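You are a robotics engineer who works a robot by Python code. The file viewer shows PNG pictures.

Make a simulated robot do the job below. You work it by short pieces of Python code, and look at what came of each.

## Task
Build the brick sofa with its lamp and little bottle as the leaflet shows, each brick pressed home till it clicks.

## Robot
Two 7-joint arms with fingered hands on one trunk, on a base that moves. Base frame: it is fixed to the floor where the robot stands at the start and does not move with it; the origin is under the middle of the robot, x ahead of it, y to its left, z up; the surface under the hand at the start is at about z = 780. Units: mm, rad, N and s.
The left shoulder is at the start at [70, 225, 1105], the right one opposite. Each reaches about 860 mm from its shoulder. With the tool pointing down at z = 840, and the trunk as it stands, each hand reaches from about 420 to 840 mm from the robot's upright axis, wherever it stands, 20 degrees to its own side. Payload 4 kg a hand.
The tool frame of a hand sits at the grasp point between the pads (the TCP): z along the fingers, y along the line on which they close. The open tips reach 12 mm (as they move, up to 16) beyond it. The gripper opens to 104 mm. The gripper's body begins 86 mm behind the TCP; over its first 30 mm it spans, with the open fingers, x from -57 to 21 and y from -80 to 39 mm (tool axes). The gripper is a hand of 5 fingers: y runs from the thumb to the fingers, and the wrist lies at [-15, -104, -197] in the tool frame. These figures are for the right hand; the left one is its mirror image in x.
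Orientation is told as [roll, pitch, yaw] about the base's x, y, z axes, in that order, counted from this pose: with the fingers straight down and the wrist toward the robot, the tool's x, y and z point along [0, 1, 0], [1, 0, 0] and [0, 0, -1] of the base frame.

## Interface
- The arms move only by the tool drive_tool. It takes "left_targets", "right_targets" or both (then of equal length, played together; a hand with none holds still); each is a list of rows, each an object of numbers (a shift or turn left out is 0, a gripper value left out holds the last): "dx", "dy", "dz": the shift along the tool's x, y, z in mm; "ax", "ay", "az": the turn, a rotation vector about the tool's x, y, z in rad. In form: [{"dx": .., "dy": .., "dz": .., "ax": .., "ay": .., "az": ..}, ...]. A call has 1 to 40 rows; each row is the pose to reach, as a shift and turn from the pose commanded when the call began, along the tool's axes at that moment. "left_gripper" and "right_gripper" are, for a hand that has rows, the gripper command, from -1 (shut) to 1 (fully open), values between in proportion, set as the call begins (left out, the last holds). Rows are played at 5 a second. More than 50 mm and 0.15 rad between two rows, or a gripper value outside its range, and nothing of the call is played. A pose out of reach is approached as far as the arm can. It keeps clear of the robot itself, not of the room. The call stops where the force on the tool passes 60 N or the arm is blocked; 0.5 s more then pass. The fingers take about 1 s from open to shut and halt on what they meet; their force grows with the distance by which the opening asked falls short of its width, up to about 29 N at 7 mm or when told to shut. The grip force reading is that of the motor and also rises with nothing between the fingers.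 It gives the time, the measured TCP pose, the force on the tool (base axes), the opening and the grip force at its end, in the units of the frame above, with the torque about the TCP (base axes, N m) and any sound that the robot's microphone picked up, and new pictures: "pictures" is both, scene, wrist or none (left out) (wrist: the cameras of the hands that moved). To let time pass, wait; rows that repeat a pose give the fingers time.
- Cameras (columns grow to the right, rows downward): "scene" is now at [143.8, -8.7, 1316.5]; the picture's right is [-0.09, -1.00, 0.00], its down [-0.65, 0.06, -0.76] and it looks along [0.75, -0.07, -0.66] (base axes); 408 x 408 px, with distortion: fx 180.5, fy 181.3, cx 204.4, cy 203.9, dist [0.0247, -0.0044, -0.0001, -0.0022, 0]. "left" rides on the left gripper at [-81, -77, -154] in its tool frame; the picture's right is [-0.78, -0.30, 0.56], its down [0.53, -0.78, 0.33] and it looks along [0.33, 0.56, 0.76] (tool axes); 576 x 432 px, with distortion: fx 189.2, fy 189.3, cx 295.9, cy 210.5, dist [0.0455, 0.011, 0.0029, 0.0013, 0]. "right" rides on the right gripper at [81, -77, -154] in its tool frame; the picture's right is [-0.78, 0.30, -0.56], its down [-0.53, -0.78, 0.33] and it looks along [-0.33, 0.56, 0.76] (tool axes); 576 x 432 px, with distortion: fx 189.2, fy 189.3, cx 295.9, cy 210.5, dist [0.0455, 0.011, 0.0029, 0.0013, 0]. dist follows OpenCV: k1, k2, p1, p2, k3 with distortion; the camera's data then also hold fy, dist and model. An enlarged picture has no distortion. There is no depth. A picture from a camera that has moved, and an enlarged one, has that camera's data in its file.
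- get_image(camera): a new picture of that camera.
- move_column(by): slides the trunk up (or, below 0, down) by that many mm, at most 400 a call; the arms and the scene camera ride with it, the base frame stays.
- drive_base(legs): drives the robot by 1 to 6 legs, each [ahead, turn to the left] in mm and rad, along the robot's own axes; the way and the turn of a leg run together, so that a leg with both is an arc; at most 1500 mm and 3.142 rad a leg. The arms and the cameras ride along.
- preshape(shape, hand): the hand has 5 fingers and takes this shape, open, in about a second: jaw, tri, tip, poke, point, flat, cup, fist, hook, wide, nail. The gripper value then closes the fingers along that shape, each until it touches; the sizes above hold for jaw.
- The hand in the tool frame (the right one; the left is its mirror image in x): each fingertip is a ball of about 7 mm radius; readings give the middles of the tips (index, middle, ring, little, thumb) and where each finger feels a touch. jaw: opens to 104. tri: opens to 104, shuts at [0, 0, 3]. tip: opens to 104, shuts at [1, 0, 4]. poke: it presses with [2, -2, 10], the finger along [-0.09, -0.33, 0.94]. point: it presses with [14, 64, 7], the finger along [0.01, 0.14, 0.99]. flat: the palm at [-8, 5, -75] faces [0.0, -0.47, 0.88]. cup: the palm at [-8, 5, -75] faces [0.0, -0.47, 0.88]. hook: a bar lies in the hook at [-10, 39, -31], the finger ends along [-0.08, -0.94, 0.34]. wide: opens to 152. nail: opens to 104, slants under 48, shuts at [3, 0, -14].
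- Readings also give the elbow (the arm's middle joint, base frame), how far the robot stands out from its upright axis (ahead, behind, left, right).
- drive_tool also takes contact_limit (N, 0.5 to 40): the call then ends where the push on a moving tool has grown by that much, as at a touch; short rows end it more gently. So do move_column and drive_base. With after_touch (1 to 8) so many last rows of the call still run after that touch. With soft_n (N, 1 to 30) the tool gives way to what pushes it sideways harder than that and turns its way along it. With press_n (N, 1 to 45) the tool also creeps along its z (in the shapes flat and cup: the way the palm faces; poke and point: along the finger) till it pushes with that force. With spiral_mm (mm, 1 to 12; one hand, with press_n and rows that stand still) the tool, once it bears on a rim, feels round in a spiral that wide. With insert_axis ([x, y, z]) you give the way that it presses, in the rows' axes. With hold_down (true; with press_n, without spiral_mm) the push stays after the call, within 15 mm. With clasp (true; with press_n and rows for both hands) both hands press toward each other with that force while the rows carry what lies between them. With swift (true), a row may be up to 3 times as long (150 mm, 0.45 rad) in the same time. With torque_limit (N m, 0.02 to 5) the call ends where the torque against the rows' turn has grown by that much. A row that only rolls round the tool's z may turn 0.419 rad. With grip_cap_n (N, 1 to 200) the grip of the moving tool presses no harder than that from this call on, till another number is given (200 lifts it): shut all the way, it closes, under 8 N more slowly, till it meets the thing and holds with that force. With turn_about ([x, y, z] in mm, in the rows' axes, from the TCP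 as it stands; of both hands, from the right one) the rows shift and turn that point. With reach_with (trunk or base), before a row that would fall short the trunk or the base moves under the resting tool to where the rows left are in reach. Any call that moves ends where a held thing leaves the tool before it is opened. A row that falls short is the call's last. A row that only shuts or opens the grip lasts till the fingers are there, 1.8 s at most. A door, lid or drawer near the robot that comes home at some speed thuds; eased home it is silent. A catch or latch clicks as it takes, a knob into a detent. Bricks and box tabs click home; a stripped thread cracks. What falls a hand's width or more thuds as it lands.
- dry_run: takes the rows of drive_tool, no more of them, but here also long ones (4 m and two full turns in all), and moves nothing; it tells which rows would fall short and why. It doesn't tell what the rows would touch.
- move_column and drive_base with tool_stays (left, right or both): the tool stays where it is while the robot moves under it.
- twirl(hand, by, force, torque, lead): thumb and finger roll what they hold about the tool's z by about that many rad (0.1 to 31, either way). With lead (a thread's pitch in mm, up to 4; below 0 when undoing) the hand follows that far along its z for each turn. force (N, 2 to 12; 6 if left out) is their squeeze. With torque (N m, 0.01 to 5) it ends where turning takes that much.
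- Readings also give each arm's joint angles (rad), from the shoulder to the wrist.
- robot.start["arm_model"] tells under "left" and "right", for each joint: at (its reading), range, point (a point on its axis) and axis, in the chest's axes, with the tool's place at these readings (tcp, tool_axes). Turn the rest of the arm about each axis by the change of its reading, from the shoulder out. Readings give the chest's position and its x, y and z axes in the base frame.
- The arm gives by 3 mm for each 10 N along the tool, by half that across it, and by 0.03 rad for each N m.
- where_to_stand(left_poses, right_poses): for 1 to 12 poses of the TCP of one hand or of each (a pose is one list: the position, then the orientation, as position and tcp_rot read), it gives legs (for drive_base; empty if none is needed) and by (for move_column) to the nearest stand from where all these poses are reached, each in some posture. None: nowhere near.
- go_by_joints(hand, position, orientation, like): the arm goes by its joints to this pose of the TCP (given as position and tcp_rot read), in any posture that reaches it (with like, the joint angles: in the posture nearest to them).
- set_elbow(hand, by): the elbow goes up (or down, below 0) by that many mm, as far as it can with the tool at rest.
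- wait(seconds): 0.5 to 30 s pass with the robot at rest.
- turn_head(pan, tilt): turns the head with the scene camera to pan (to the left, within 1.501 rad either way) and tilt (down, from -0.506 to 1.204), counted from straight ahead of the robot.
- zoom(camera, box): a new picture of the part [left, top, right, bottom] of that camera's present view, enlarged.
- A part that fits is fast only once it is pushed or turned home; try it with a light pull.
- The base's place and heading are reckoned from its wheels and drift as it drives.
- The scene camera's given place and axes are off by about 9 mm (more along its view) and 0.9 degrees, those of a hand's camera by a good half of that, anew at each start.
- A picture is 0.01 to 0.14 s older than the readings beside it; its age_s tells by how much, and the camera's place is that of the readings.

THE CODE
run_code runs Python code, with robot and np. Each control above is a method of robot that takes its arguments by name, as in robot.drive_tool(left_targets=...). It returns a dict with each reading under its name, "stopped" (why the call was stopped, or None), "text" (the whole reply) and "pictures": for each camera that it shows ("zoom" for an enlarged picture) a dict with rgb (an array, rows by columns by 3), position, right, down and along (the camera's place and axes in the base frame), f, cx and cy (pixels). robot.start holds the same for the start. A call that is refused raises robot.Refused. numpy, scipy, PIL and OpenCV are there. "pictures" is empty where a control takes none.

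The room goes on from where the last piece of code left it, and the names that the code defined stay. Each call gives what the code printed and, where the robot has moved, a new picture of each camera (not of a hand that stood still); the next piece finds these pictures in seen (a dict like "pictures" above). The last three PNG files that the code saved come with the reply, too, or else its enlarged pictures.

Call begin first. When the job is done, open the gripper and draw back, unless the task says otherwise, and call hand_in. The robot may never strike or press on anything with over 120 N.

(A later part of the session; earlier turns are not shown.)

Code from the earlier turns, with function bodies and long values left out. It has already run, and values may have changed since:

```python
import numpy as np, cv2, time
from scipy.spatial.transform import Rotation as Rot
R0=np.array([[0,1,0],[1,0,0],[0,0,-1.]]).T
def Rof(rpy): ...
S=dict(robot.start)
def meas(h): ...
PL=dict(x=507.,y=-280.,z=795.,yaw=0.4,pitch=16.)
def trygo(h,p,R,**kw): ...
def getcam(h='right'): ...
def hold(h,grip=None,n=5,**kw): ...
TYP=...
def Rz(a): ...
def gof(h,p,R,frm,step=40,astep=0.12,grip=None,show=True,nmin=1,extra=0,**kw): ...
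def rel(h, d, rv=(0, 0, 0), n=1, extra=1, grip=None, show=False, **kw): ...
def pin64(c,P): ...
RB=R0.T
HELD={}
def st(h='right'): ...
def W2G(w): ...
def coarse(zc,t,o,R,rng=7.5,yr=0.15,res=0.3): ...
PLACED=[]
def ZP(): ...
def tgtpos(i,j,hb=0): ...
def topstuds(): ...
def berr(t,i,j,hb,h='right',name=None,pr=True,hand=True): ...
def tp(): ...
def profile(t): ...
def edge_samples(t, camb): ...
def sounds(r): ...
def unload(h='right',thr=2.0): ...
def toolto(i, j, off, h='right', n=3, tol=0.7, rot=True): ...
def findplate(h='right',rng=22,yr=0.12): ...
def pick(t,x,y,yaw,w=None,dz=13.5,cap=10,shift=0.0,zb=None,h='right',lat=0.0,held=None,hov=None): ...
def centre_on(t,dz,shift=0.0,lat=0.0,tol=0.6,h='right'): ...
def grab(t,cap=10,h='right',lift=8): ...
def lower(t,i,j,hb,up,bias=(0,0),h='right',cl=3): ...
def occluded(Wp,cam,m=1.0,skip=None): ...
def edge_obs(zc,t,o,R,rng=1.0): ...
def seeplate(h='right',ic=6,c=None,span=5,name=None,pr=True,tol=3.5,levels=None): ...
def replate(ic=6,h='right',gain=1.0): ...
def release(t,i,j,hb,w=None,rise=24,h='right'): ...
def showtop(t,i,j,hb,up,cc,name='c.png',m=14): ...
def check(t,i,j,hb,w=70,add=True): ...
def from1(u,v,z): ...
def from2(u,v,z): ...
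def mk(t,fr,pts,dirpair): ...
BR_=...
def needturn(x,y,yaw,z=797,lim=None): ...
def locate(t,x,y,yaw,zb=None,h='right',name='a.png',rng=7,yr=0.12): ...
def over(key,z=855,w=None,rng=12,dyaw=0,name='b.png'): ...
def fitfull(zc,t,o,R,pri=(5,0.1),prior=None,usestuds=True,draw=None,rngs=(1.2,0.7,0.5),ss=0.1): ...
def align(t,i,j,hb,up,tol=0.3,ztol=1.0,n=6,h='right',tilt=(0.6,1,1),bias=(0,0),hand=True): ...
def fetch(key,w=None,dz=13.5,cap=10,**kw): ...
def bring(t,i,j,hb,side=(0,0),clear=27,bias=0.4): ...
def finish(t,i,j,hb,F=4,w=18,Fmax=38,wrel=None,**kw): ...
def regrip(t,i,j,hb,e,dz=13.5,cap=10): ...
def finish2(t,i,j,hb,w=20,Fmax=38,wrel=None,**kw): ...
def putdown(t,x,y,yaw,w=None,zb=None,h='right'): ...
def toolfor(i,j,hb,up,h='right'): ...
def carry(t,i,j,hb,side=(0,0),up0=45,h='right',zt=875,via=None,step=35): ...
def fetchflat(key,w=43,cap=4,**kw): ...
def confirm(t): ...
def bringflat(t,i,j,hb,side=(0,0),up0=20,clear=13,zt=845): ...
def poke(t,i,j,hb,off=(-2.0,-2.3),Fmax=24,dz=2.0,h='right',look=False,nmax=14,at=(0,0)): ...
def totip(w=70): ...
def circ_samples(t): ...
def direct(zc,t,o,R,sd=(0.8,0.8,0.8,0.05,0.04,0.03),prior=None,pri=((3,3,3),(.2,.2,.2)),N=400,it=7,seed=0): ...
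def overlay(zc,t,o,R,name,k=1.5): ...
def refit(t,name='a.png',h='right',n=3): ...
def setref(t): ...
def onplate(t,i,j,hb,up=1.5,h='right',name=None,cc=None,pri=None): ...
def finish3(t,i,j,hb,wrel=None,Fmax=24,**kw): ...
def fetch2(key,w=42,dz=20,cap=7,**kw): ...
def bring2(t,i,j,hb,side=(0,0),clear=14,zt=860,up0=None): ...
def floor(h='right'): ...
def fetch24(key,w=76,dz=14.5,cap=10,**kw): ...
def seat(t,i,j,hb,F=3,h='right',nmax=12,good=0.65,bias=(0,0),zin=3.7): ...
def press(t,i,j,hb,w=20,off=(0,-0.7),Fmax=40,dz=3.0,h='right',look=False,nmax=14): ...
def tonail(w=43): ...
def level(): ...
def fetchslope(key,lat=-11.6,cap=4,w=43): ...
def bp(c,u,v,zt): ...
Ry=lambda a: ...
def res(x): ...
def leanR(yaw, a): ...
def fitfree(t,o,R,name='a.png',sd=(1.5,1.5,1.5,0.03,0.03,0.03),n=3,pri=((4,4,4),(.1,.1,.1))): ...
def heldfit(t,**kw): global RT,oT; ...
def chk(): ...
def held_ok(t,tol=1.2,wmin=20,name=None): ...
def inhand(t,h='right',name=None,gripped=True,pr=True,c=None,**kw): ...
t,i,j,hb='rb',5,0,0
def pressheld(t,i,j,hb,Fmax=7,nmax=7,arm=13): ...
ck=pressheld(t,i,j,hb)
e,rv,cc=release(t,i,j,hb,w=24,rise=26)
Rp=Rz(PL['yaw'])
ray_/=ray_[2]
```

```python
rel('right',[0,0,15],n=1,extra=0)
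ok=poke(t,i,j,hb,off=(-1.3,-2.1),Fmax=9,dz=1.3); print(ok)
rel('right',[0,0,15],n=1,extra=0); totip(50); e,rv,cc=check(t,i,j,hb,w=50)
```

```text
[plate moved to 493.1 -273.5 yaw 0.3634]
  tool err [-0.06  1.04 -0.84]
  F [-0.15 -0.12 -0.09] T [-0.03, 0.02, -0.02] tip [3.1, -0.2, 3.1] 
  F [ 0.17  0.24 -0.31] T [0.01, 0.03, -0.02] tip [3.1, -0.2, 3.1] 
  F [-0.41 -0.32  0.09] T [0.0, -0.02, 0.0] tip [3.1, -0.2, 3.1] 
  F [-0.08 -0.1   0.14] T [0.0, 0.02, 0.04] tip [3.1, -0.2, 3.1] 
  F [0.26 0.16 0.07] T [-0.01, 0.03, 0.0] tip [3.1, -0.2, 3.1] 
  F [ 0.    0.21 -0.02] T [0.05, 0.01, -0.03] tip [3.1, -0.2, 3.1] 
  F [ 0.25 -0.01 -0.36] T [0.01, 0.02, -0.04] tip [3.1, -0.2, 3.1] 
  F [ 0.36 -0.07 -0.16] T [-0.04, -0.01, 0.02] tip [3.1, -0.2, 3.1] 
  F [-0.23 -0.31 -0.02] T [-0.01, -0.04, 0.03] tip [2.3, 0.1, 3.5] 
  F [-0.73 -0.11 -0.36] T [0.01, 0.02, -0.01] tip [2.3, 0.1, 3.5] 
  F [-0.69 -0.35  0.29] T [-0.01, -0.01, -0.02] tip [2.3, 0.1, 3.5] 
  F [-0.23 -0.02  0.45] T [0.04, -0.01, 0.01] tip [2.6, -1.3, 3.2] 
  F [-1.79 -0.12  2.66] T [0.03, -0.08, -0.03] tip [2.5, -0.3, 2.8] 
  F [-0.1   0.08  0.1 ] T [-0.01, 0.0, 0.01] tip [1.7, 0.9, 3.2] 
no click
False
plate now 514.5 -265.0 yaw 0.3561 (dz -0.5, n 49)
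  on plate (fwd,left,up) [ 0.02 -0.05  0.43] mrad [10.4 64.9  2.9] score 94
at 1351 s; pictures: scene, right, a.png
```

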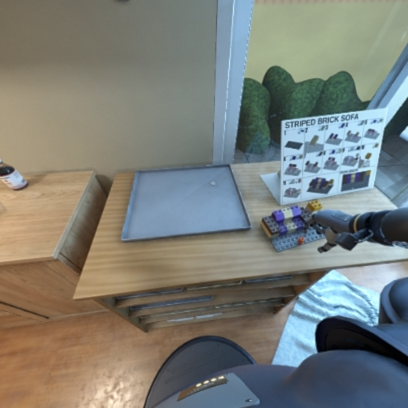

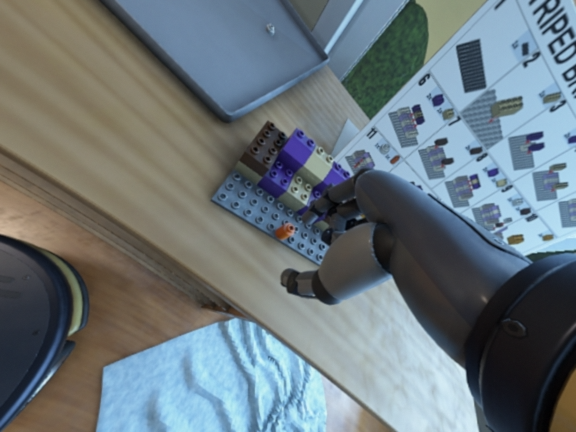

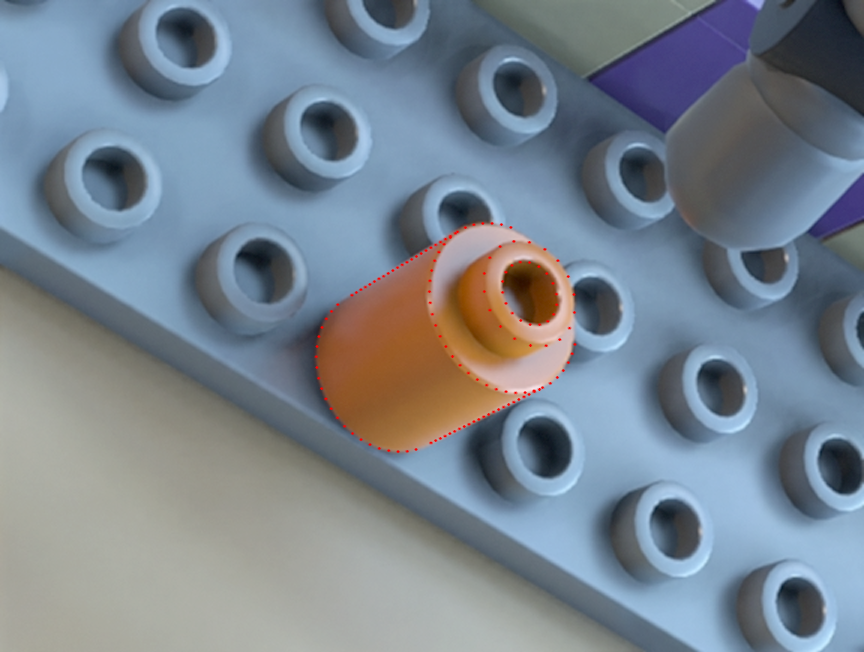

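```python
hold('right',W2G(26),3); replate(5)
toolto(i,j,[0.8,-0.5,38],n=4,tol=0.7)
toolto(i,j,[0.8,-0.5,21.5],n=1,tol=0.6)
toolto(i,j,[0.8,-0.5,21.0],n=4,tol=0.6); st()
e,rv,cc=onplate(t,i,j,hb,0.5,name='a.png'); Rp=Rz(PL['yaw']); print('tool over the stud',Rp.T@(cc['tool'][0]-tgtpos(i,j,hb)))
```

```text
plate now 514.4 -265.0 yaw 0.3559 (dz -0.5, n 49)
  tool err [0.67 0.69 0.39]
  tool err [ 0.67  0.69 16.9 ]
  tool err [-0.33 -0.46  0.85]
t 1356.4 z 808.3 F [0.6, 0.3, 0.0] T [0.01, 0.02, -0.01] w 27.0 g 0.1 tips [[-0.4, 20.1, 3.8], [-8.7, -4.7, -47.0], [0.0, -20.8, 3.1]] 
  on plate (fwd,left,up) [-0.02  0.01  0.47] mrad [21.5 69.1  3.2] score 91
tool over the stud [ 0.47 -0.97 21.85]
at 1356 s; pictures: scene, right, a.png
```

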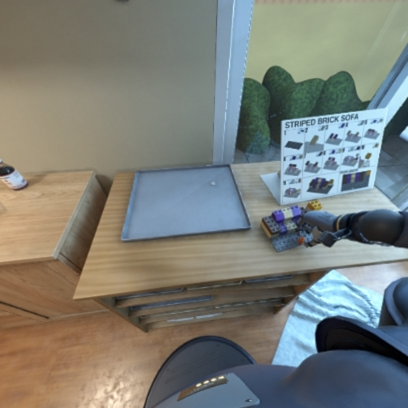

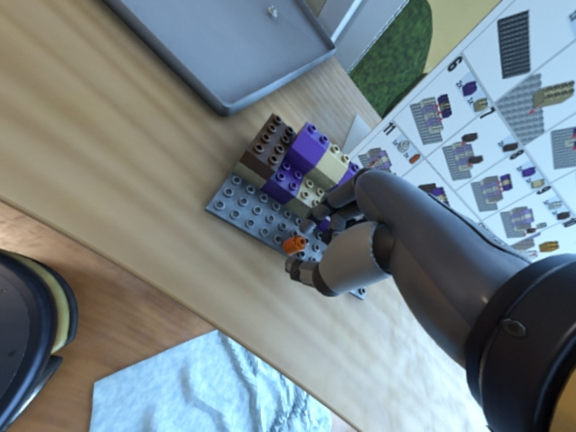

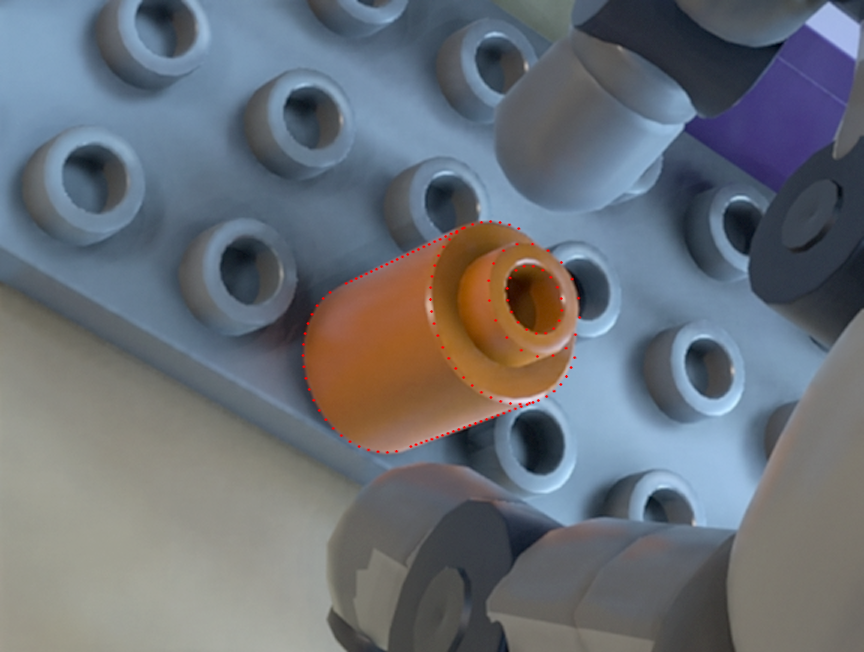

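```python
rel('right',Rp@np.array([0,0.3,-1.2]),extra=2)
hold('right',W2G(20),2,grip_cap_n=6.5); hold('right',-1,4,grip_cap_n=6.5); st()
def standing(t,i,j,hb,up=0.5,name='a.png'):
    e,rv,cc=onplate(t,i,j,hb,up,name=name); Rp=Rz(PL['yaw']); ray_=Rp.T@(cc['position']-tgtpos(i,j,hb)-[0,0,TYP[t]['H']*.7]); ray_/=ray_[2]
    up=e[2]-(e[:2]@ray_[:2])/(ray_[:2]@ray_[:2]); print('     height if centred %.2f'%up,'tool',Rp.T@(cc['tool'][0]-tgtpos(i,j,hb))); return up,rv,cc
up,rv,cc=standing(t,i,j,hb); ck=False
for k in range(7):
    Rp=Rz(PL['yaw']); d=Rp@np.array([-rv[1]*17*0.6,rv[0]*17*0.6,0]); d[2]=-1.0
    r=rel('right',d,extra=2); ck=bool(sounds(r)); Fm=np.array(S['right_mean force']); print('  F',Fm,S['right_width'],S['stopped'] or '')
    up,rv,cc=standing(t,i,j,hb)
    if ck or Fm[2]>9 or np.abs(rv[:2]).max()>0.13: break
print(ck,S.get('right_touch'))
```

```text
t 1359.8 z 806.8 F [0.5, -0.7, -0.7] T [-0.01, 0.02, -0.03] w 13.4 g 6.4 tips [[0.5, 12.9, 3.7], [-8.6, -4.3, -55.2], [0.4, -13.2, 1.6]] 
  on plate (fwd,left,up) [ 0.95 -0.71 -1.31] mrad [26.5 80.4  2.1] score 73
     height if centred 0.29 tool [ 0.89 -0.23 20.31]
  F [-0.34 -1.07  1.6 ] 13.0 
  on plate (fwd,left,up) [ 0.42 -0.2  -0.12] mrad [23.4 73.7 -0.5] score 74
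     height if centred 0.47 tool [ 0.97 -0.17 19.95]
  F [ 1.88 -0.51  4.22] 12.9 
  on plate (fwd,left,up) [ 0.66 -0.6  -1.19] mrad [-12.2  43.   -1.2] score 74
     height if centred 0.01 tool [-0.12  0.44 19.39]
   SOUND: ['heard: click']
  F [ 1.81 -0.17  5.46] 12.9 
  on plate (fwd,left,up) [ 0.77 -0.72 -1.68] mrad [12.4 12.6  4.7] score 74
     height if centred -0.27 tool [-0.67  0.1  18.75]
True [[1.4, 8.0, 3.8], None, None, None, [1.1, -7.3, 2.7]]
at 1362 s; pictures: scene, right, a.png
```

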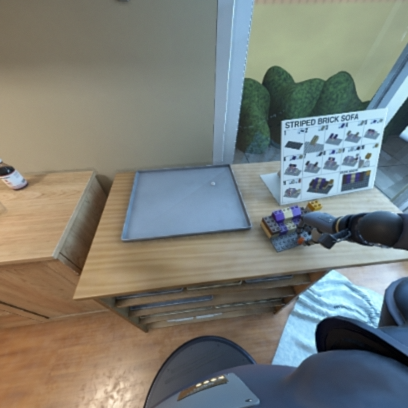

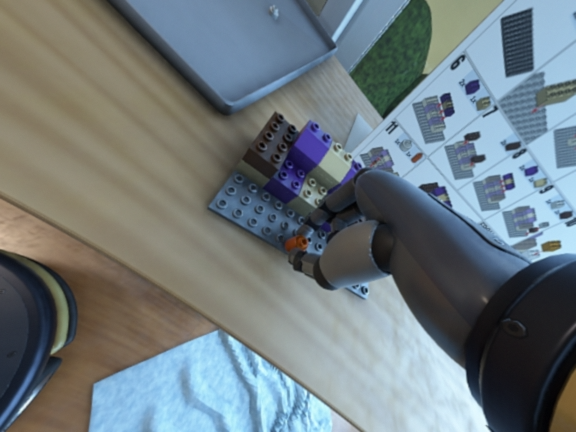

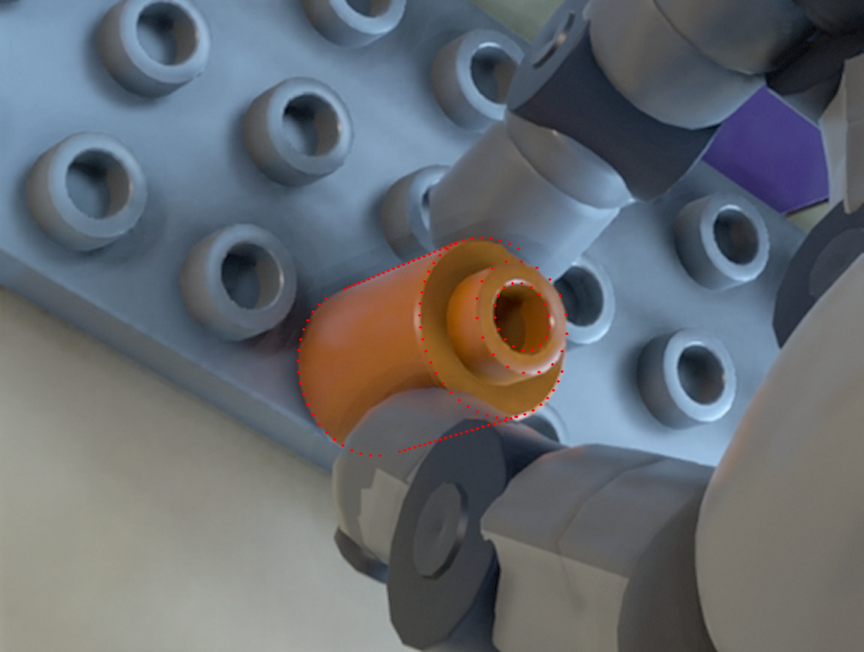

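```python
rel('right',Rp@np.array([0.3,0,0.7]),extra=1); hold('right',W2G(26),3); st(); rel('right',[0,0,26],n=2,extra=2)
replate(5); up,rv,cc=standing(t,i,j,hb,0); PLACED.append((t,i,j,hb)); print(len(PLACED))
```

```text
t 1364.3 z 804.5 F [0.3, 1.0, 0.0] T [0.0, -0.01, 0.03] w 26.7 g 0.1 tips [[-0.3, 20.3, 3.4], [-9.3, -4.1, -47.1], [0.2, -21.2, 3.2]] 
plate now 513.7 -266.2 yaw 0.3566 (dz 0.5, n 45)
  on plate (fwd,left,up) [0.01 0.01 0.03] mrad [-0.5  3.2 -2.9] score 89
     height if centred 0.03 tool [ 0.24  1.21 43.95]
20
at 1365 s; pictures: scene, right, a.png
```

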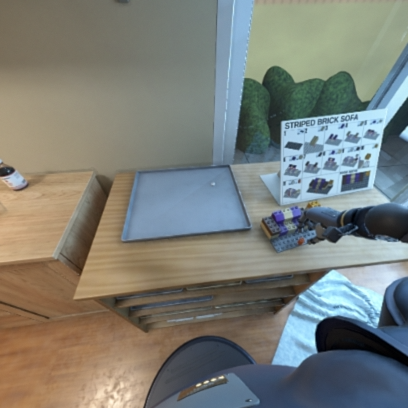

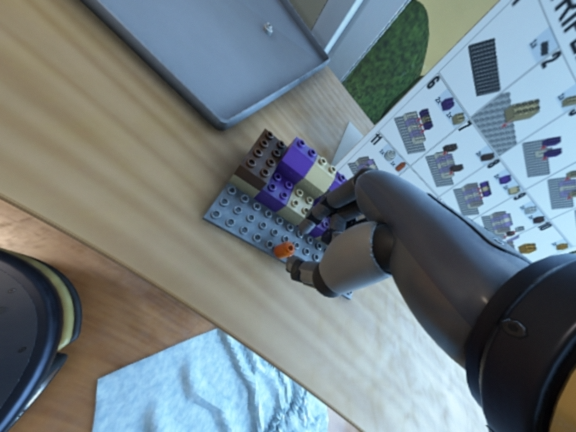

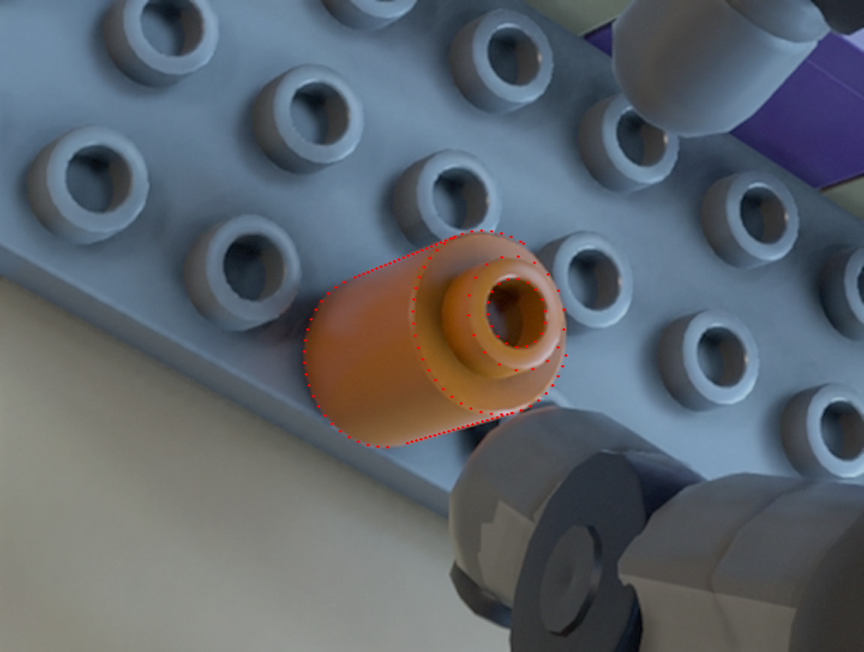

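```python
p,_=meas('right'); rel('right',[0,0,880-p[2]],n=2,extra=0)
trygo('right',[520,-100,880],Rof([0,0,0.4]),step=35,show=False)
t='rp'; HELD.clear(); BR_['CAP'][3]=0.45
over('CAP',w=28,z=845)
pick(*BR_['CAP'],w=28,dz=15,lat=-0.5); st()
```

```text
located [735.91  23.72 784.2 ] yaw 0.450 n 1 minsc 1.35 rms 0.00
  shift from the map [ 0.14 -2.44] 0.000 q [1.213, 0.764, -1.244, 1.381, 0.942, -1.045, 0.628]
located [735.84  23.65 784.2 ] yaw 0.450 n 1 minsc 1.36 rms 0.00
located [735.9   23.71 784.2 ] yaw 0.450 n 1 minsc 1.33 rms 0.00
located [735.46  23.22 784.2 ] yaw 0.450 n 1 minsc 1.35 rms 0.00
located [736.87  23.76 784.2 ] yaw 0.450 n 1 minsc 1.34 rms 0.00
right t 1376.5 pos [736.4, 25.7, 799.3] rot [0.01, 0.003, 0.448] F [-0.1, -0.5, -0.6] T [-0.02, 0.02, 0.01] w 27.4 g 0.0 stop None
in hand [ -0.53  -1.39 -15.71] mrad [ 2.5 -0.2  4.1] score 64 zbot 784.1
t 1376.5 z 799.3 F [-0.1, -0.5, -0.6] T [-0.02, 0.02, 0.01] w 27.4 g 0.0 tips [[-0.4, 20.8, 4.1], [-9.3, -4.1, -47.1], [0.1, -21.6, 3.3]]
at 1377 s; pictures: scene, right, b.png, a.png
```

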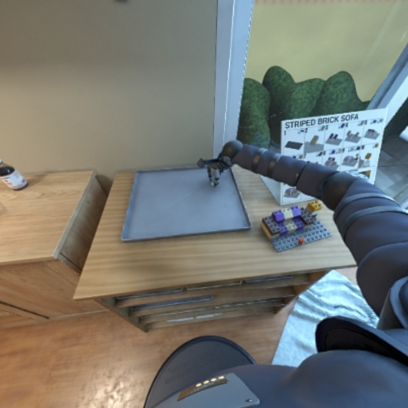

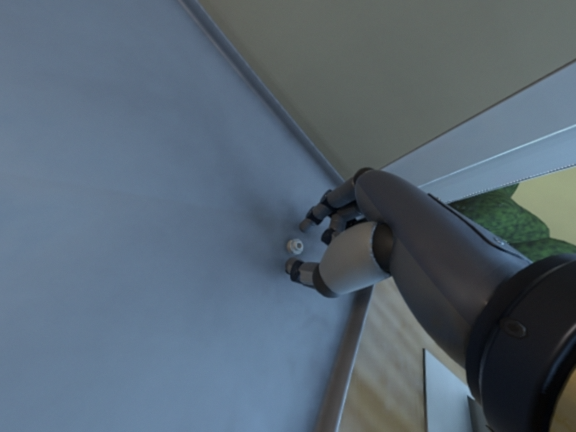

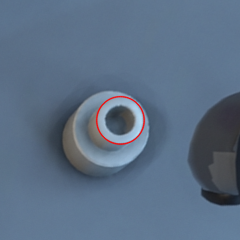

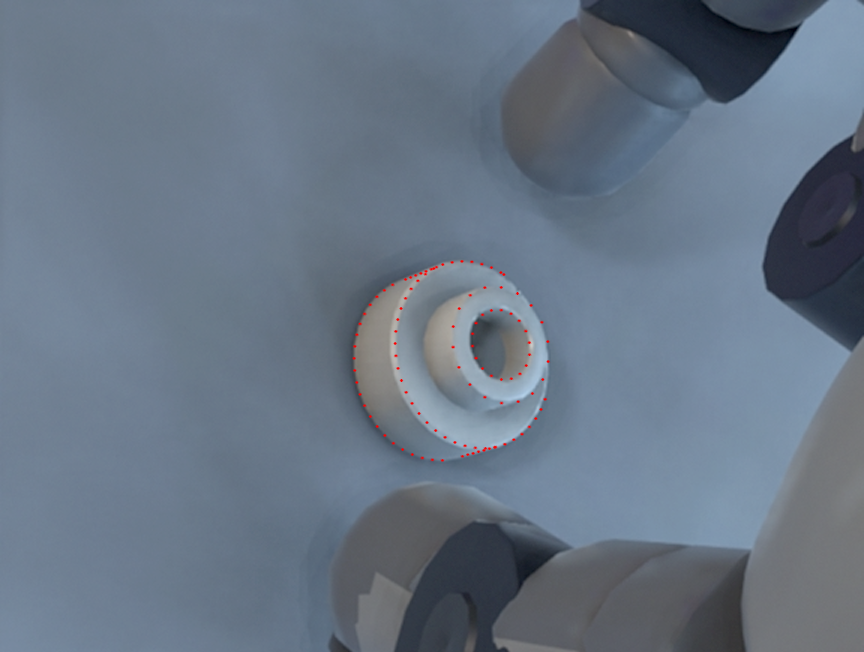

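```python
def ctr(tg,tol=0.55,n=5,zok=None):
    for k in range(n):
        d=R0@HELD['o']-tg
        if zok: d[2]=0
        if np.abs(d[:2]).max()<tol and abs(d[2])<0.8: break
        d[:2]*=0.85; Rt=meas('right')[1]; rel('right',Rt@R0.T@d,extra=2); HELD['o']=HELD['o']-R0.T@d; HELD['R']=RB; inhand(t,gripped=False)
ctr(np.array([-0.3,0.8,-14.2]))
hold('right',W2G(22),3,grip_cap_n=3.5)
for k in range(6):
    rel('right',[0,0,-0.8],extra=2); Fz=S['right_mean force'][2]; print(Fz)
    if Fz>0.8: break
if Fz>3: rel('right',[0,0,(Fz-1.5)*0.25],extra=2)
HELD['o'][2]=12.5; HELD['R']=RB; st(); inhand(t,gripped=False,name='a.png'); print(S.get('right_touch'))
```

```text
in hand [ -0.31   0.73 -14.11] mrad [ 2.9 -0.8  0.6] score 64 zbot 783.0
0.31
1.81
t 1379.8 z 796.0 F [1.1, -1.1, 2.8] T [0.02, -0.02, 0.01] w 21.9 g 0.0 tips [[0.0, 17.6, 4.5], [-7.3, -3.5, -47.8], [0.4, -18.2, 3.1]] 
in hand [  0.07   0.36 -12.85] mrad [ 2.1  1.4 -0.6] score 64 zbot 783.7
[[2.7, 20.1, 10.7], None, None, None, [3.6, -21.7, 11.9]]
at 1380 s; pictures: scene, right, a.png
```

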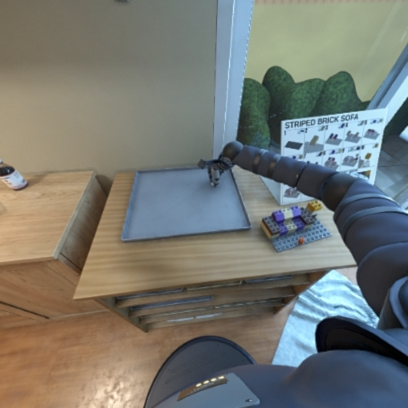

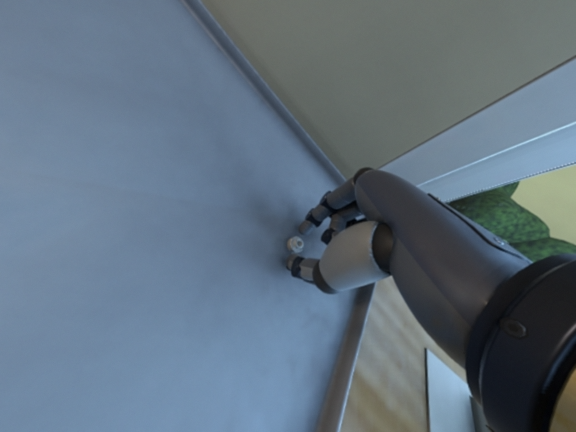

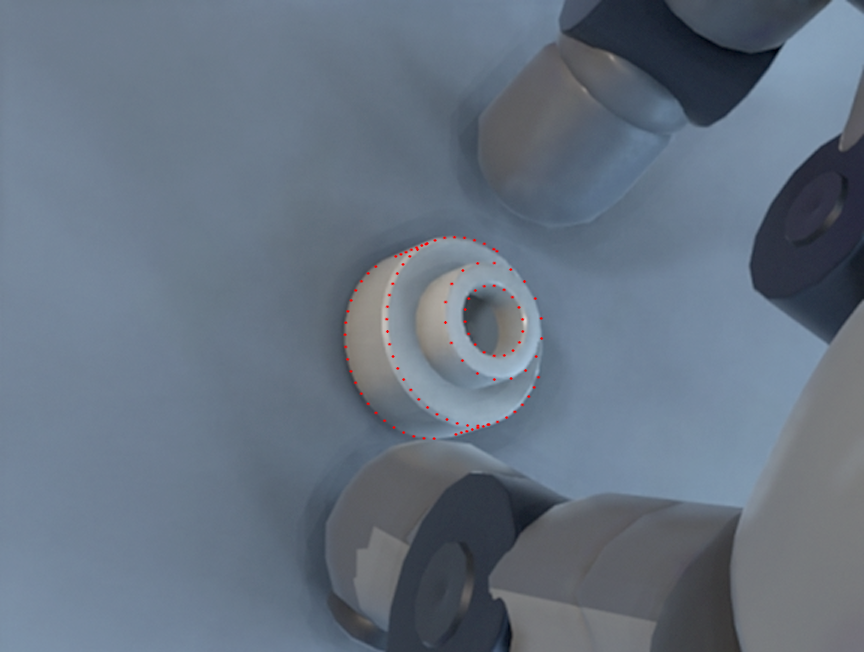

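```python
hold('right',-1,4,grip_cap_n=3.5); st(); print(S.get('right_touch')); HELD['zfix']=12.4; inhand(t,name='b.png')
rel('right',[0,0,4],n=2,extra=2); st(); inhand(t); hold('right',None,6); st(); inhand(t,name='a.png'); print(S.get('right_touch'))
```

```text
t 1381.1 z 796.8 F [0.2, -1.4, 2.5] T [0.02, 0.0, 0.01] w 9.0 g 3.5 tips [[0.6, 12.7, 4.3], [-8.0, -3.7, -52.6], [-0.1, -12.0, 2.8]] 
[[1.2, 7.9, 5.9], None, None, None, [0.7, -6.8, 6.6]]
in hand [  0.51   1.28 -12.4 ] mrad [16.5 -3.5  0. ] score 49 zbot 784.9
t 1382.1 z 798.9 F [0.5, -0.8, 2.0] T [0.04, -0.02, -0.01] w 7.0 g 4.3 tips [[0.8, 10.2, 3.9], [-8.1, -4.2, -53.9], [-0.1, -10.2, 3.0]] 
in hand [ -1.06   2.26 -12.4 ] mrad [-4.8 45.8  0. ] score 43 zbot 786.3
t 1383.4 z 799.0 F [-0.6, -0.6, 0.1] T [-0.03, 0.0, 0.01] w 8.1 g 2.9 tips [[0.8, 11.1, 4.2], [-7.9, -2.7, -53.9], [-0.1, -10.2, 3.0]] 
in hand [ -1.25   2.81 -12.4 ] mrad [ 8.  56.9  0. ] score 43 zbot 786.4
[[1.3, 6.7, 6.7], None, None, None, [1.8, -4.7, 6.4]]
at 1383 s; pictures: scene, right, b.png, a.png
```

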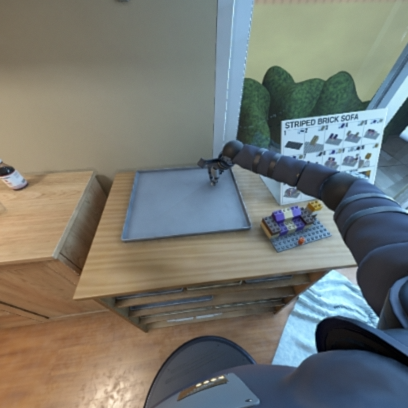

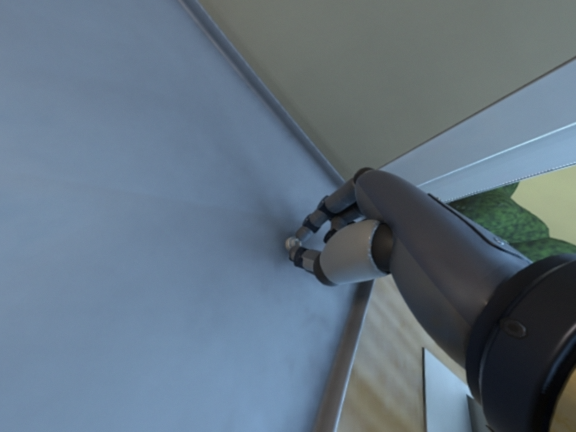

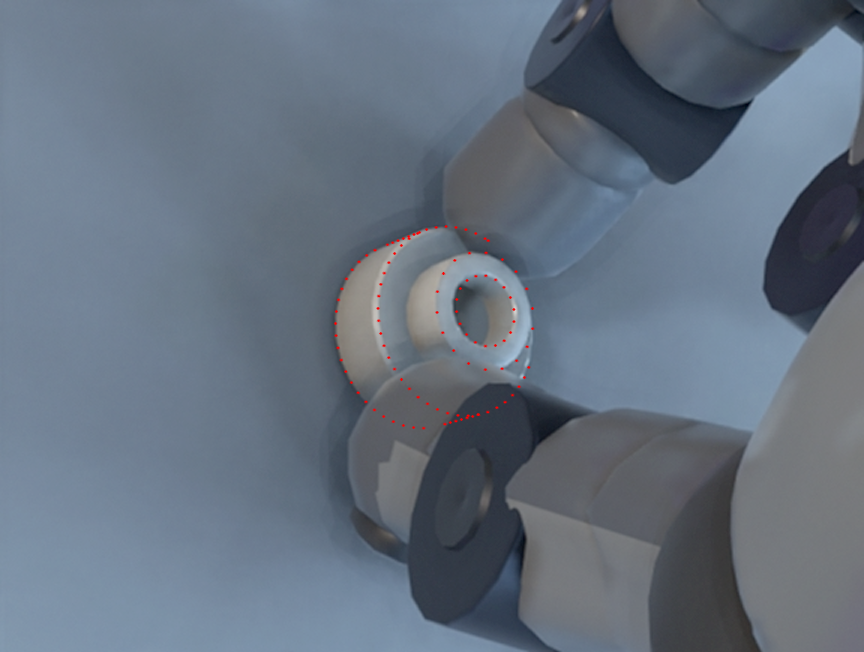

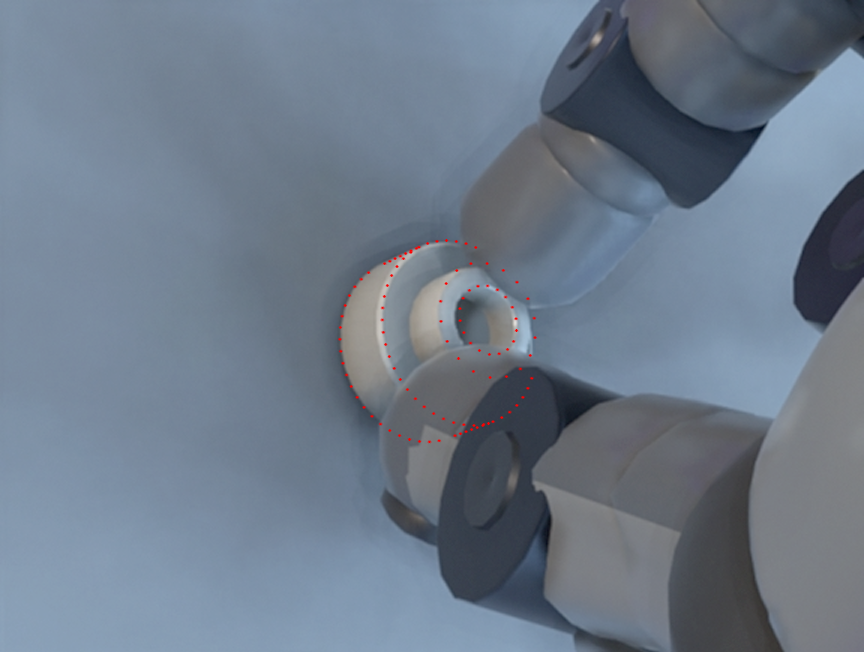

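```python
rel('right',[0,0,-0.8],extra=2); st(); hold('right',W2G(26),3); rel('right',[0,0,50],n=3,extra=1)
HELD.clear(); tonail(28); st()
o,yw,zc=locate('rp',736,24,0.45,name='a.png'); BR_['CAP']=['rp',o[0],o[1],0.45]
```

```text
t 1384.1 z 799.0 F [-0.2, -0.6, 0.6] T [0.03, 0.01, 0.0] w 8.1 g 3.2 tips [[0.8, 11.1, 4.2], [-8.3, -2.3, -53.0], [-0.1, -10.2, 3.0]] 
t 1389.7 z 847.1 F [-0.2, -0.3, 0.8] T [0.02, -0.02, -0.01] w 28.3 g 0.1 tips [[1.9, 20.7, -13.8], [-8.8, -4.2, -48.1], [1.6, -22.2, -15.0]] 
located [735.35  24.85 784.2 ] yaw 0.450 n 1 minsc 1.36 rms 0.00
at 1390 s; pictures: scene, right, a.png
```

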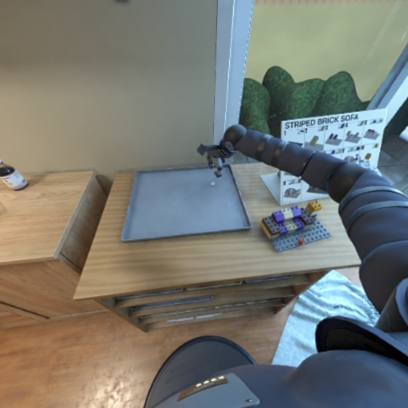

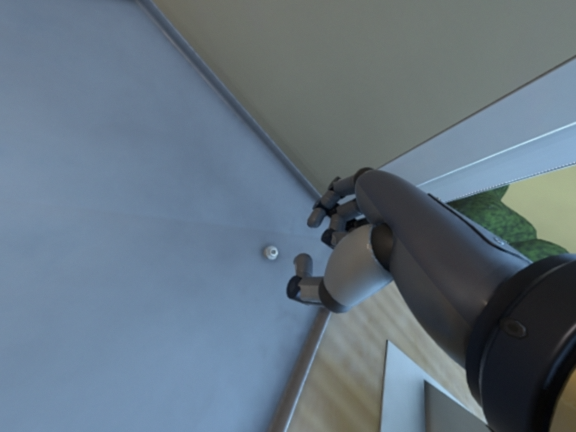

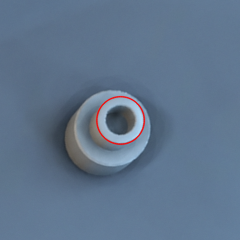

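```python
l=np.array([-np.sin(yw),np.cos(yw),0]); lat=-2.4
gof('right',o+l*lat+[0,0,16],Rof([0,0,yw]),zc['tool'],step=12,extra=2)
HELD.clear(); HELD.update(o=np.array([-lat,0,16.]),R=RB); inhand(t,gripped=False); ctr(np.array([-0.5,2.4,-15]),tol=0.8)
rel('right',[0,0,-17.5],n=5,extra=1,contact_limit=2); st(); HELD['o']=HELD['o']-[0,0,17.5]; HELD['R']=RB; inhand(t,gripped=False); ctr(np.array([-0.5,2.4,3.0]),tol=0.6)
for k in range(7):
    rel('right',[0,0,-1.0],extra=2); Fz=S['right_mean force'][2]; HELD['o']=HELD['o']-[0,0,0.8]; print(Fz)
    if Fz>0.9: break
if Fz>4: rel('right',[0,0,(Fz-2)*0.25],extra=2)
st(); HELD['R']=RB; inhand(t,gripped=False,name='b.png'); print(S.get('right_touch'))
```

```text
right t 1391.0 pos [736.9, 24.0, 798.7] rot [-0.001, 0.001, 0.449] F [-0.1, -0.3, 0.0] T [0.02, -0.01, 0.0] w 28.4 g 0.0 stop None
in hand [  0.76   1.04 -15.69] mrad [-6.7 -5.1 -3.3] score 64 zbot 783.2
in hand [ -0.88   2.81 -15.34] mrad [-6.6 -5.6 -1.2] score 64 zbot 783.8
t 1393.1 z 782.4 F [0.1, -0.5, -0.2] T [0.02, 0.0, 0.03] w 28.4 g 0.1 tips [[1.9, 20.7, -13.8], [-8.8, -4.2, -48.1], [1.6, -22.2, -15.0]] 
in hand [0.81 2.56 1.88] mrad [-6.9 -5.5  0.3] score 65 zbot 784.1
in hand [-1.59  2.3   2.19] mrad [-7.9 -4.5 -0. ] score 65 zbot 783.7
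in hand [-0.72  1.82  3.03] mrad [-8.1 -4.2  0.7] score 64 zbot 784.5
-0.18
0.17
0.71
0.69
3.37
t 1398.1 z 777.8 F [0.5, -0.5, 3.8] T [0.03, -0.03, -0.01] w 28.8 g 0.0 tips [[1.9, 20.7, -13.8], [-8.8, -4.2, -48.1], [1.6, -22.2, -15.0]] 
in hand [0.05 2.28 6.91] mrad [-8.8 -4.5  0. ] score 65 zbot 784.7
[[6.0, 17.0, -6.7], None, None, None, [1.3, -21.8, -7.6]]
at 1398 s; pictures: scene, right, b.png
```

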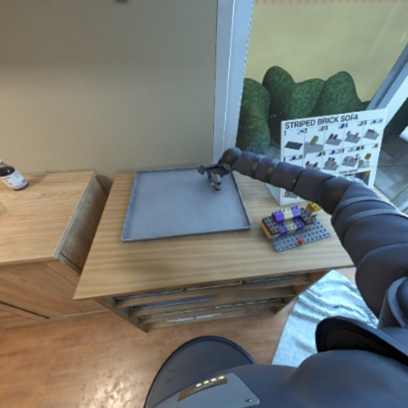

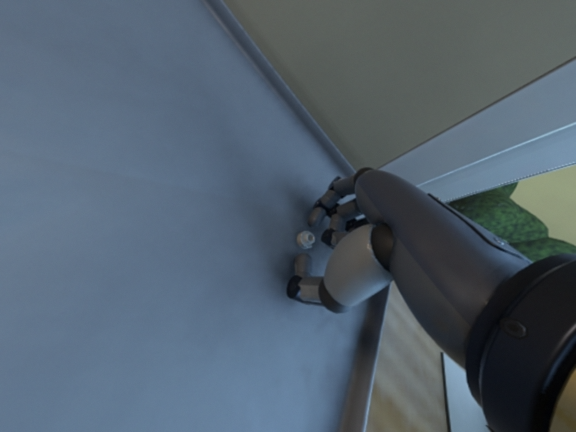

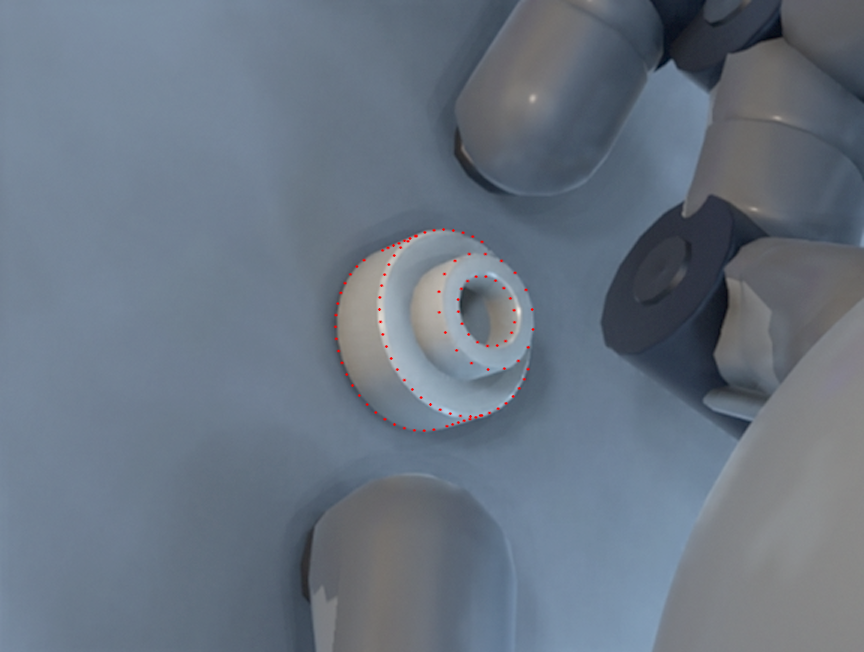

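```python
hold('right',-1,4,grip_cap_n=4); st(); print(S.get('right_touch')); HELD['zfix']=-6.7; inhand(t,name='b.png')
rel('right',[0,0,5],n=2,extra=2); st(); inhand(t); hold('right',None,6); st(); inhand(t,name='a.png'); print(S.get('right_touch'))
```

```text
t 1399.8 z 777.8 F [-0.5, -0.1, 3.7] T [0.03, 0.01, 0.03] w 11.5 g 4.3 tips [[2.1, 11.8, -14.3], [-9.3, -4.0, -54.0], [3.0, -14.3, -15.9]] 
[[3.7, 9.5, -11.6], None, None, None, [2.1, -9.0, -14.8]]
in hand [-0.68  2.42  6.7 ] mrad [-36.7 -14.5   0. ] score 50 zbot 784.4
t 1400.7 z 781.0 F [0.1, -1.0, 0.0] T [-0.03, -0.04, -0.01] w 10.8 g 3.7 tips [[2.1, 11.8, -14.3], [-9.4, -3.6, -55.6], [3.0, -14.3, -15.9]] 
in hand [-1.64  4.18  6.7 ] mrad [ -23.7 -138.5    0. ] score 45 zbot 787.5
t 1402.0 z 781.2 F [0.0, 0.0, -0.7] T [0.0, 0.01, 0.0] w 10.8 g 4.0 tips [[2.1, 11.8, -14.3], [-9.4, -3.6, -55.6], [3.0, -14.3, -15.9]] 
in hand [-1.65  4.17  6.7 ] mrad [ -22.9 -145.7    0. ] score 48 zbot 787.7
[[3.3, 7.2, -10.4], None, None, None, [3.0, -9.6, -9.6]]
at 1402 s; pictures: scene, right, b.png, a.png
```

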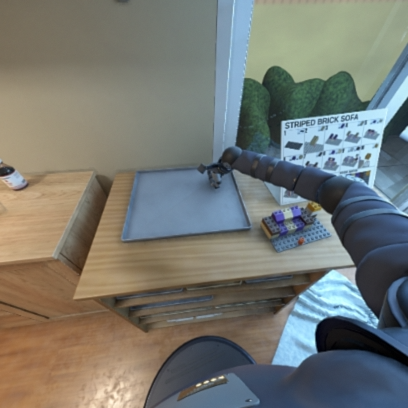

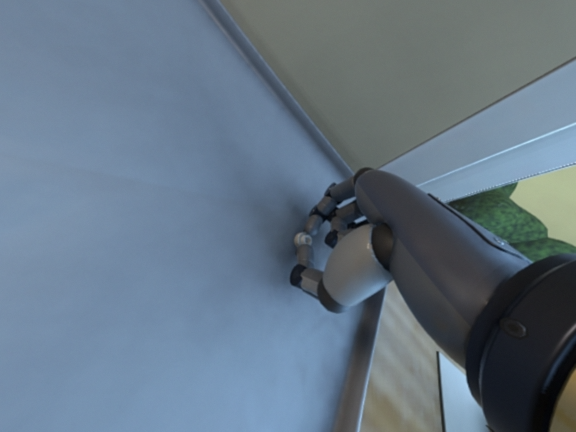

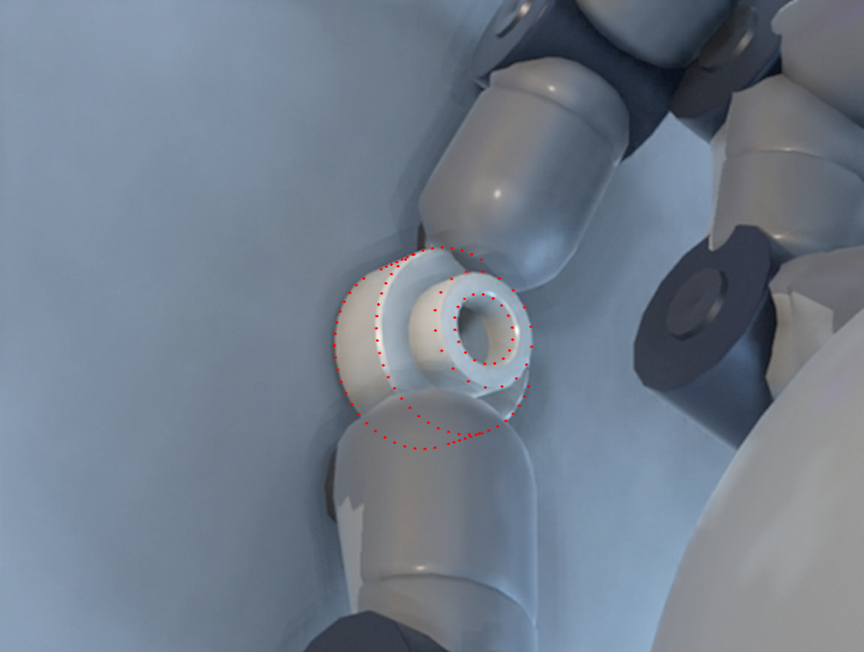

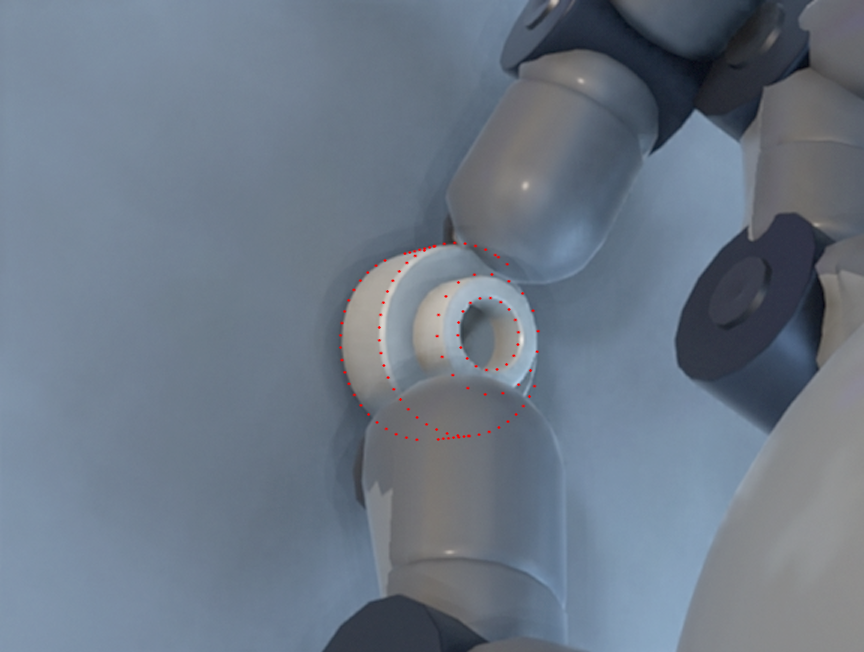

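```python
rel('right',[0,0,4],n=2,extra=2); st(); print(S.get('right_touch'))
p,Rt=getcam('right')['tool']; oT=HELD['o']+np.array([-1.2,1.2,2.3]); RT=HELD['R']
o2,R2,c=heldfit('rp',sd=(0.6,0.6,1.0,0.06,0.06,0.001),pri=((4,4,4),(.3,.3,.003)),name='b.png'); print((Rot.from_matrix(R0@RT).as_rotvec()*1000).round())
hold('right',None,10); st(); print(S.get('right_touch'))
o2,R2,c=heldfit('rp',sd=(0.6,0.6,1.0,0.06,0.06,0.001),pri=((4,4,4),(.3,.3,.003))); print((Rot.from_matrix(R0@RT).as_rotvec()*1000).round())
```

```text
t 1402.9 z 785.7 F [-0.4, 0.3, 0.2] T [0.01, 0.01, -0.02] w 10.8 g 3.8 tips [[2.1, 11.8, -14.3], [-9.4, -3.6, -55.6], [3.0, -14.3, -15.9]] 
[[3.9, 6.3, -10.0], None, None, None, [2.7, -8.8, -8.9]]
fit [735.3  25.7 789.2] score 47 in tool [ 2.8 -0.2 -3.7]
  turned in hand [36. 66. -9.]
[  43. -109.    4.]
t 1405.0 z 785.6 F [-0.5, 0.6, -0.5] T [0.0, -0.02, -0.02] w 10.8 g 3.9 tips [[2.1, 11.8, -14.3], [-9.4, -3.6, -55.6], [3.0, -14.3, -15.9]] 
[[4.2, 7.0, -10.4], None, None, None, [2.9, -8.5, -8.4]]
fit [736.2  25.5 787.9] score 48 in tool [ 2.4  0.5 -2.4]
  turned in hand [-7. 19. -2.]
[  63. -116.    5.]
at 1405 s; pictures: scene, right, b.png, a.png
```

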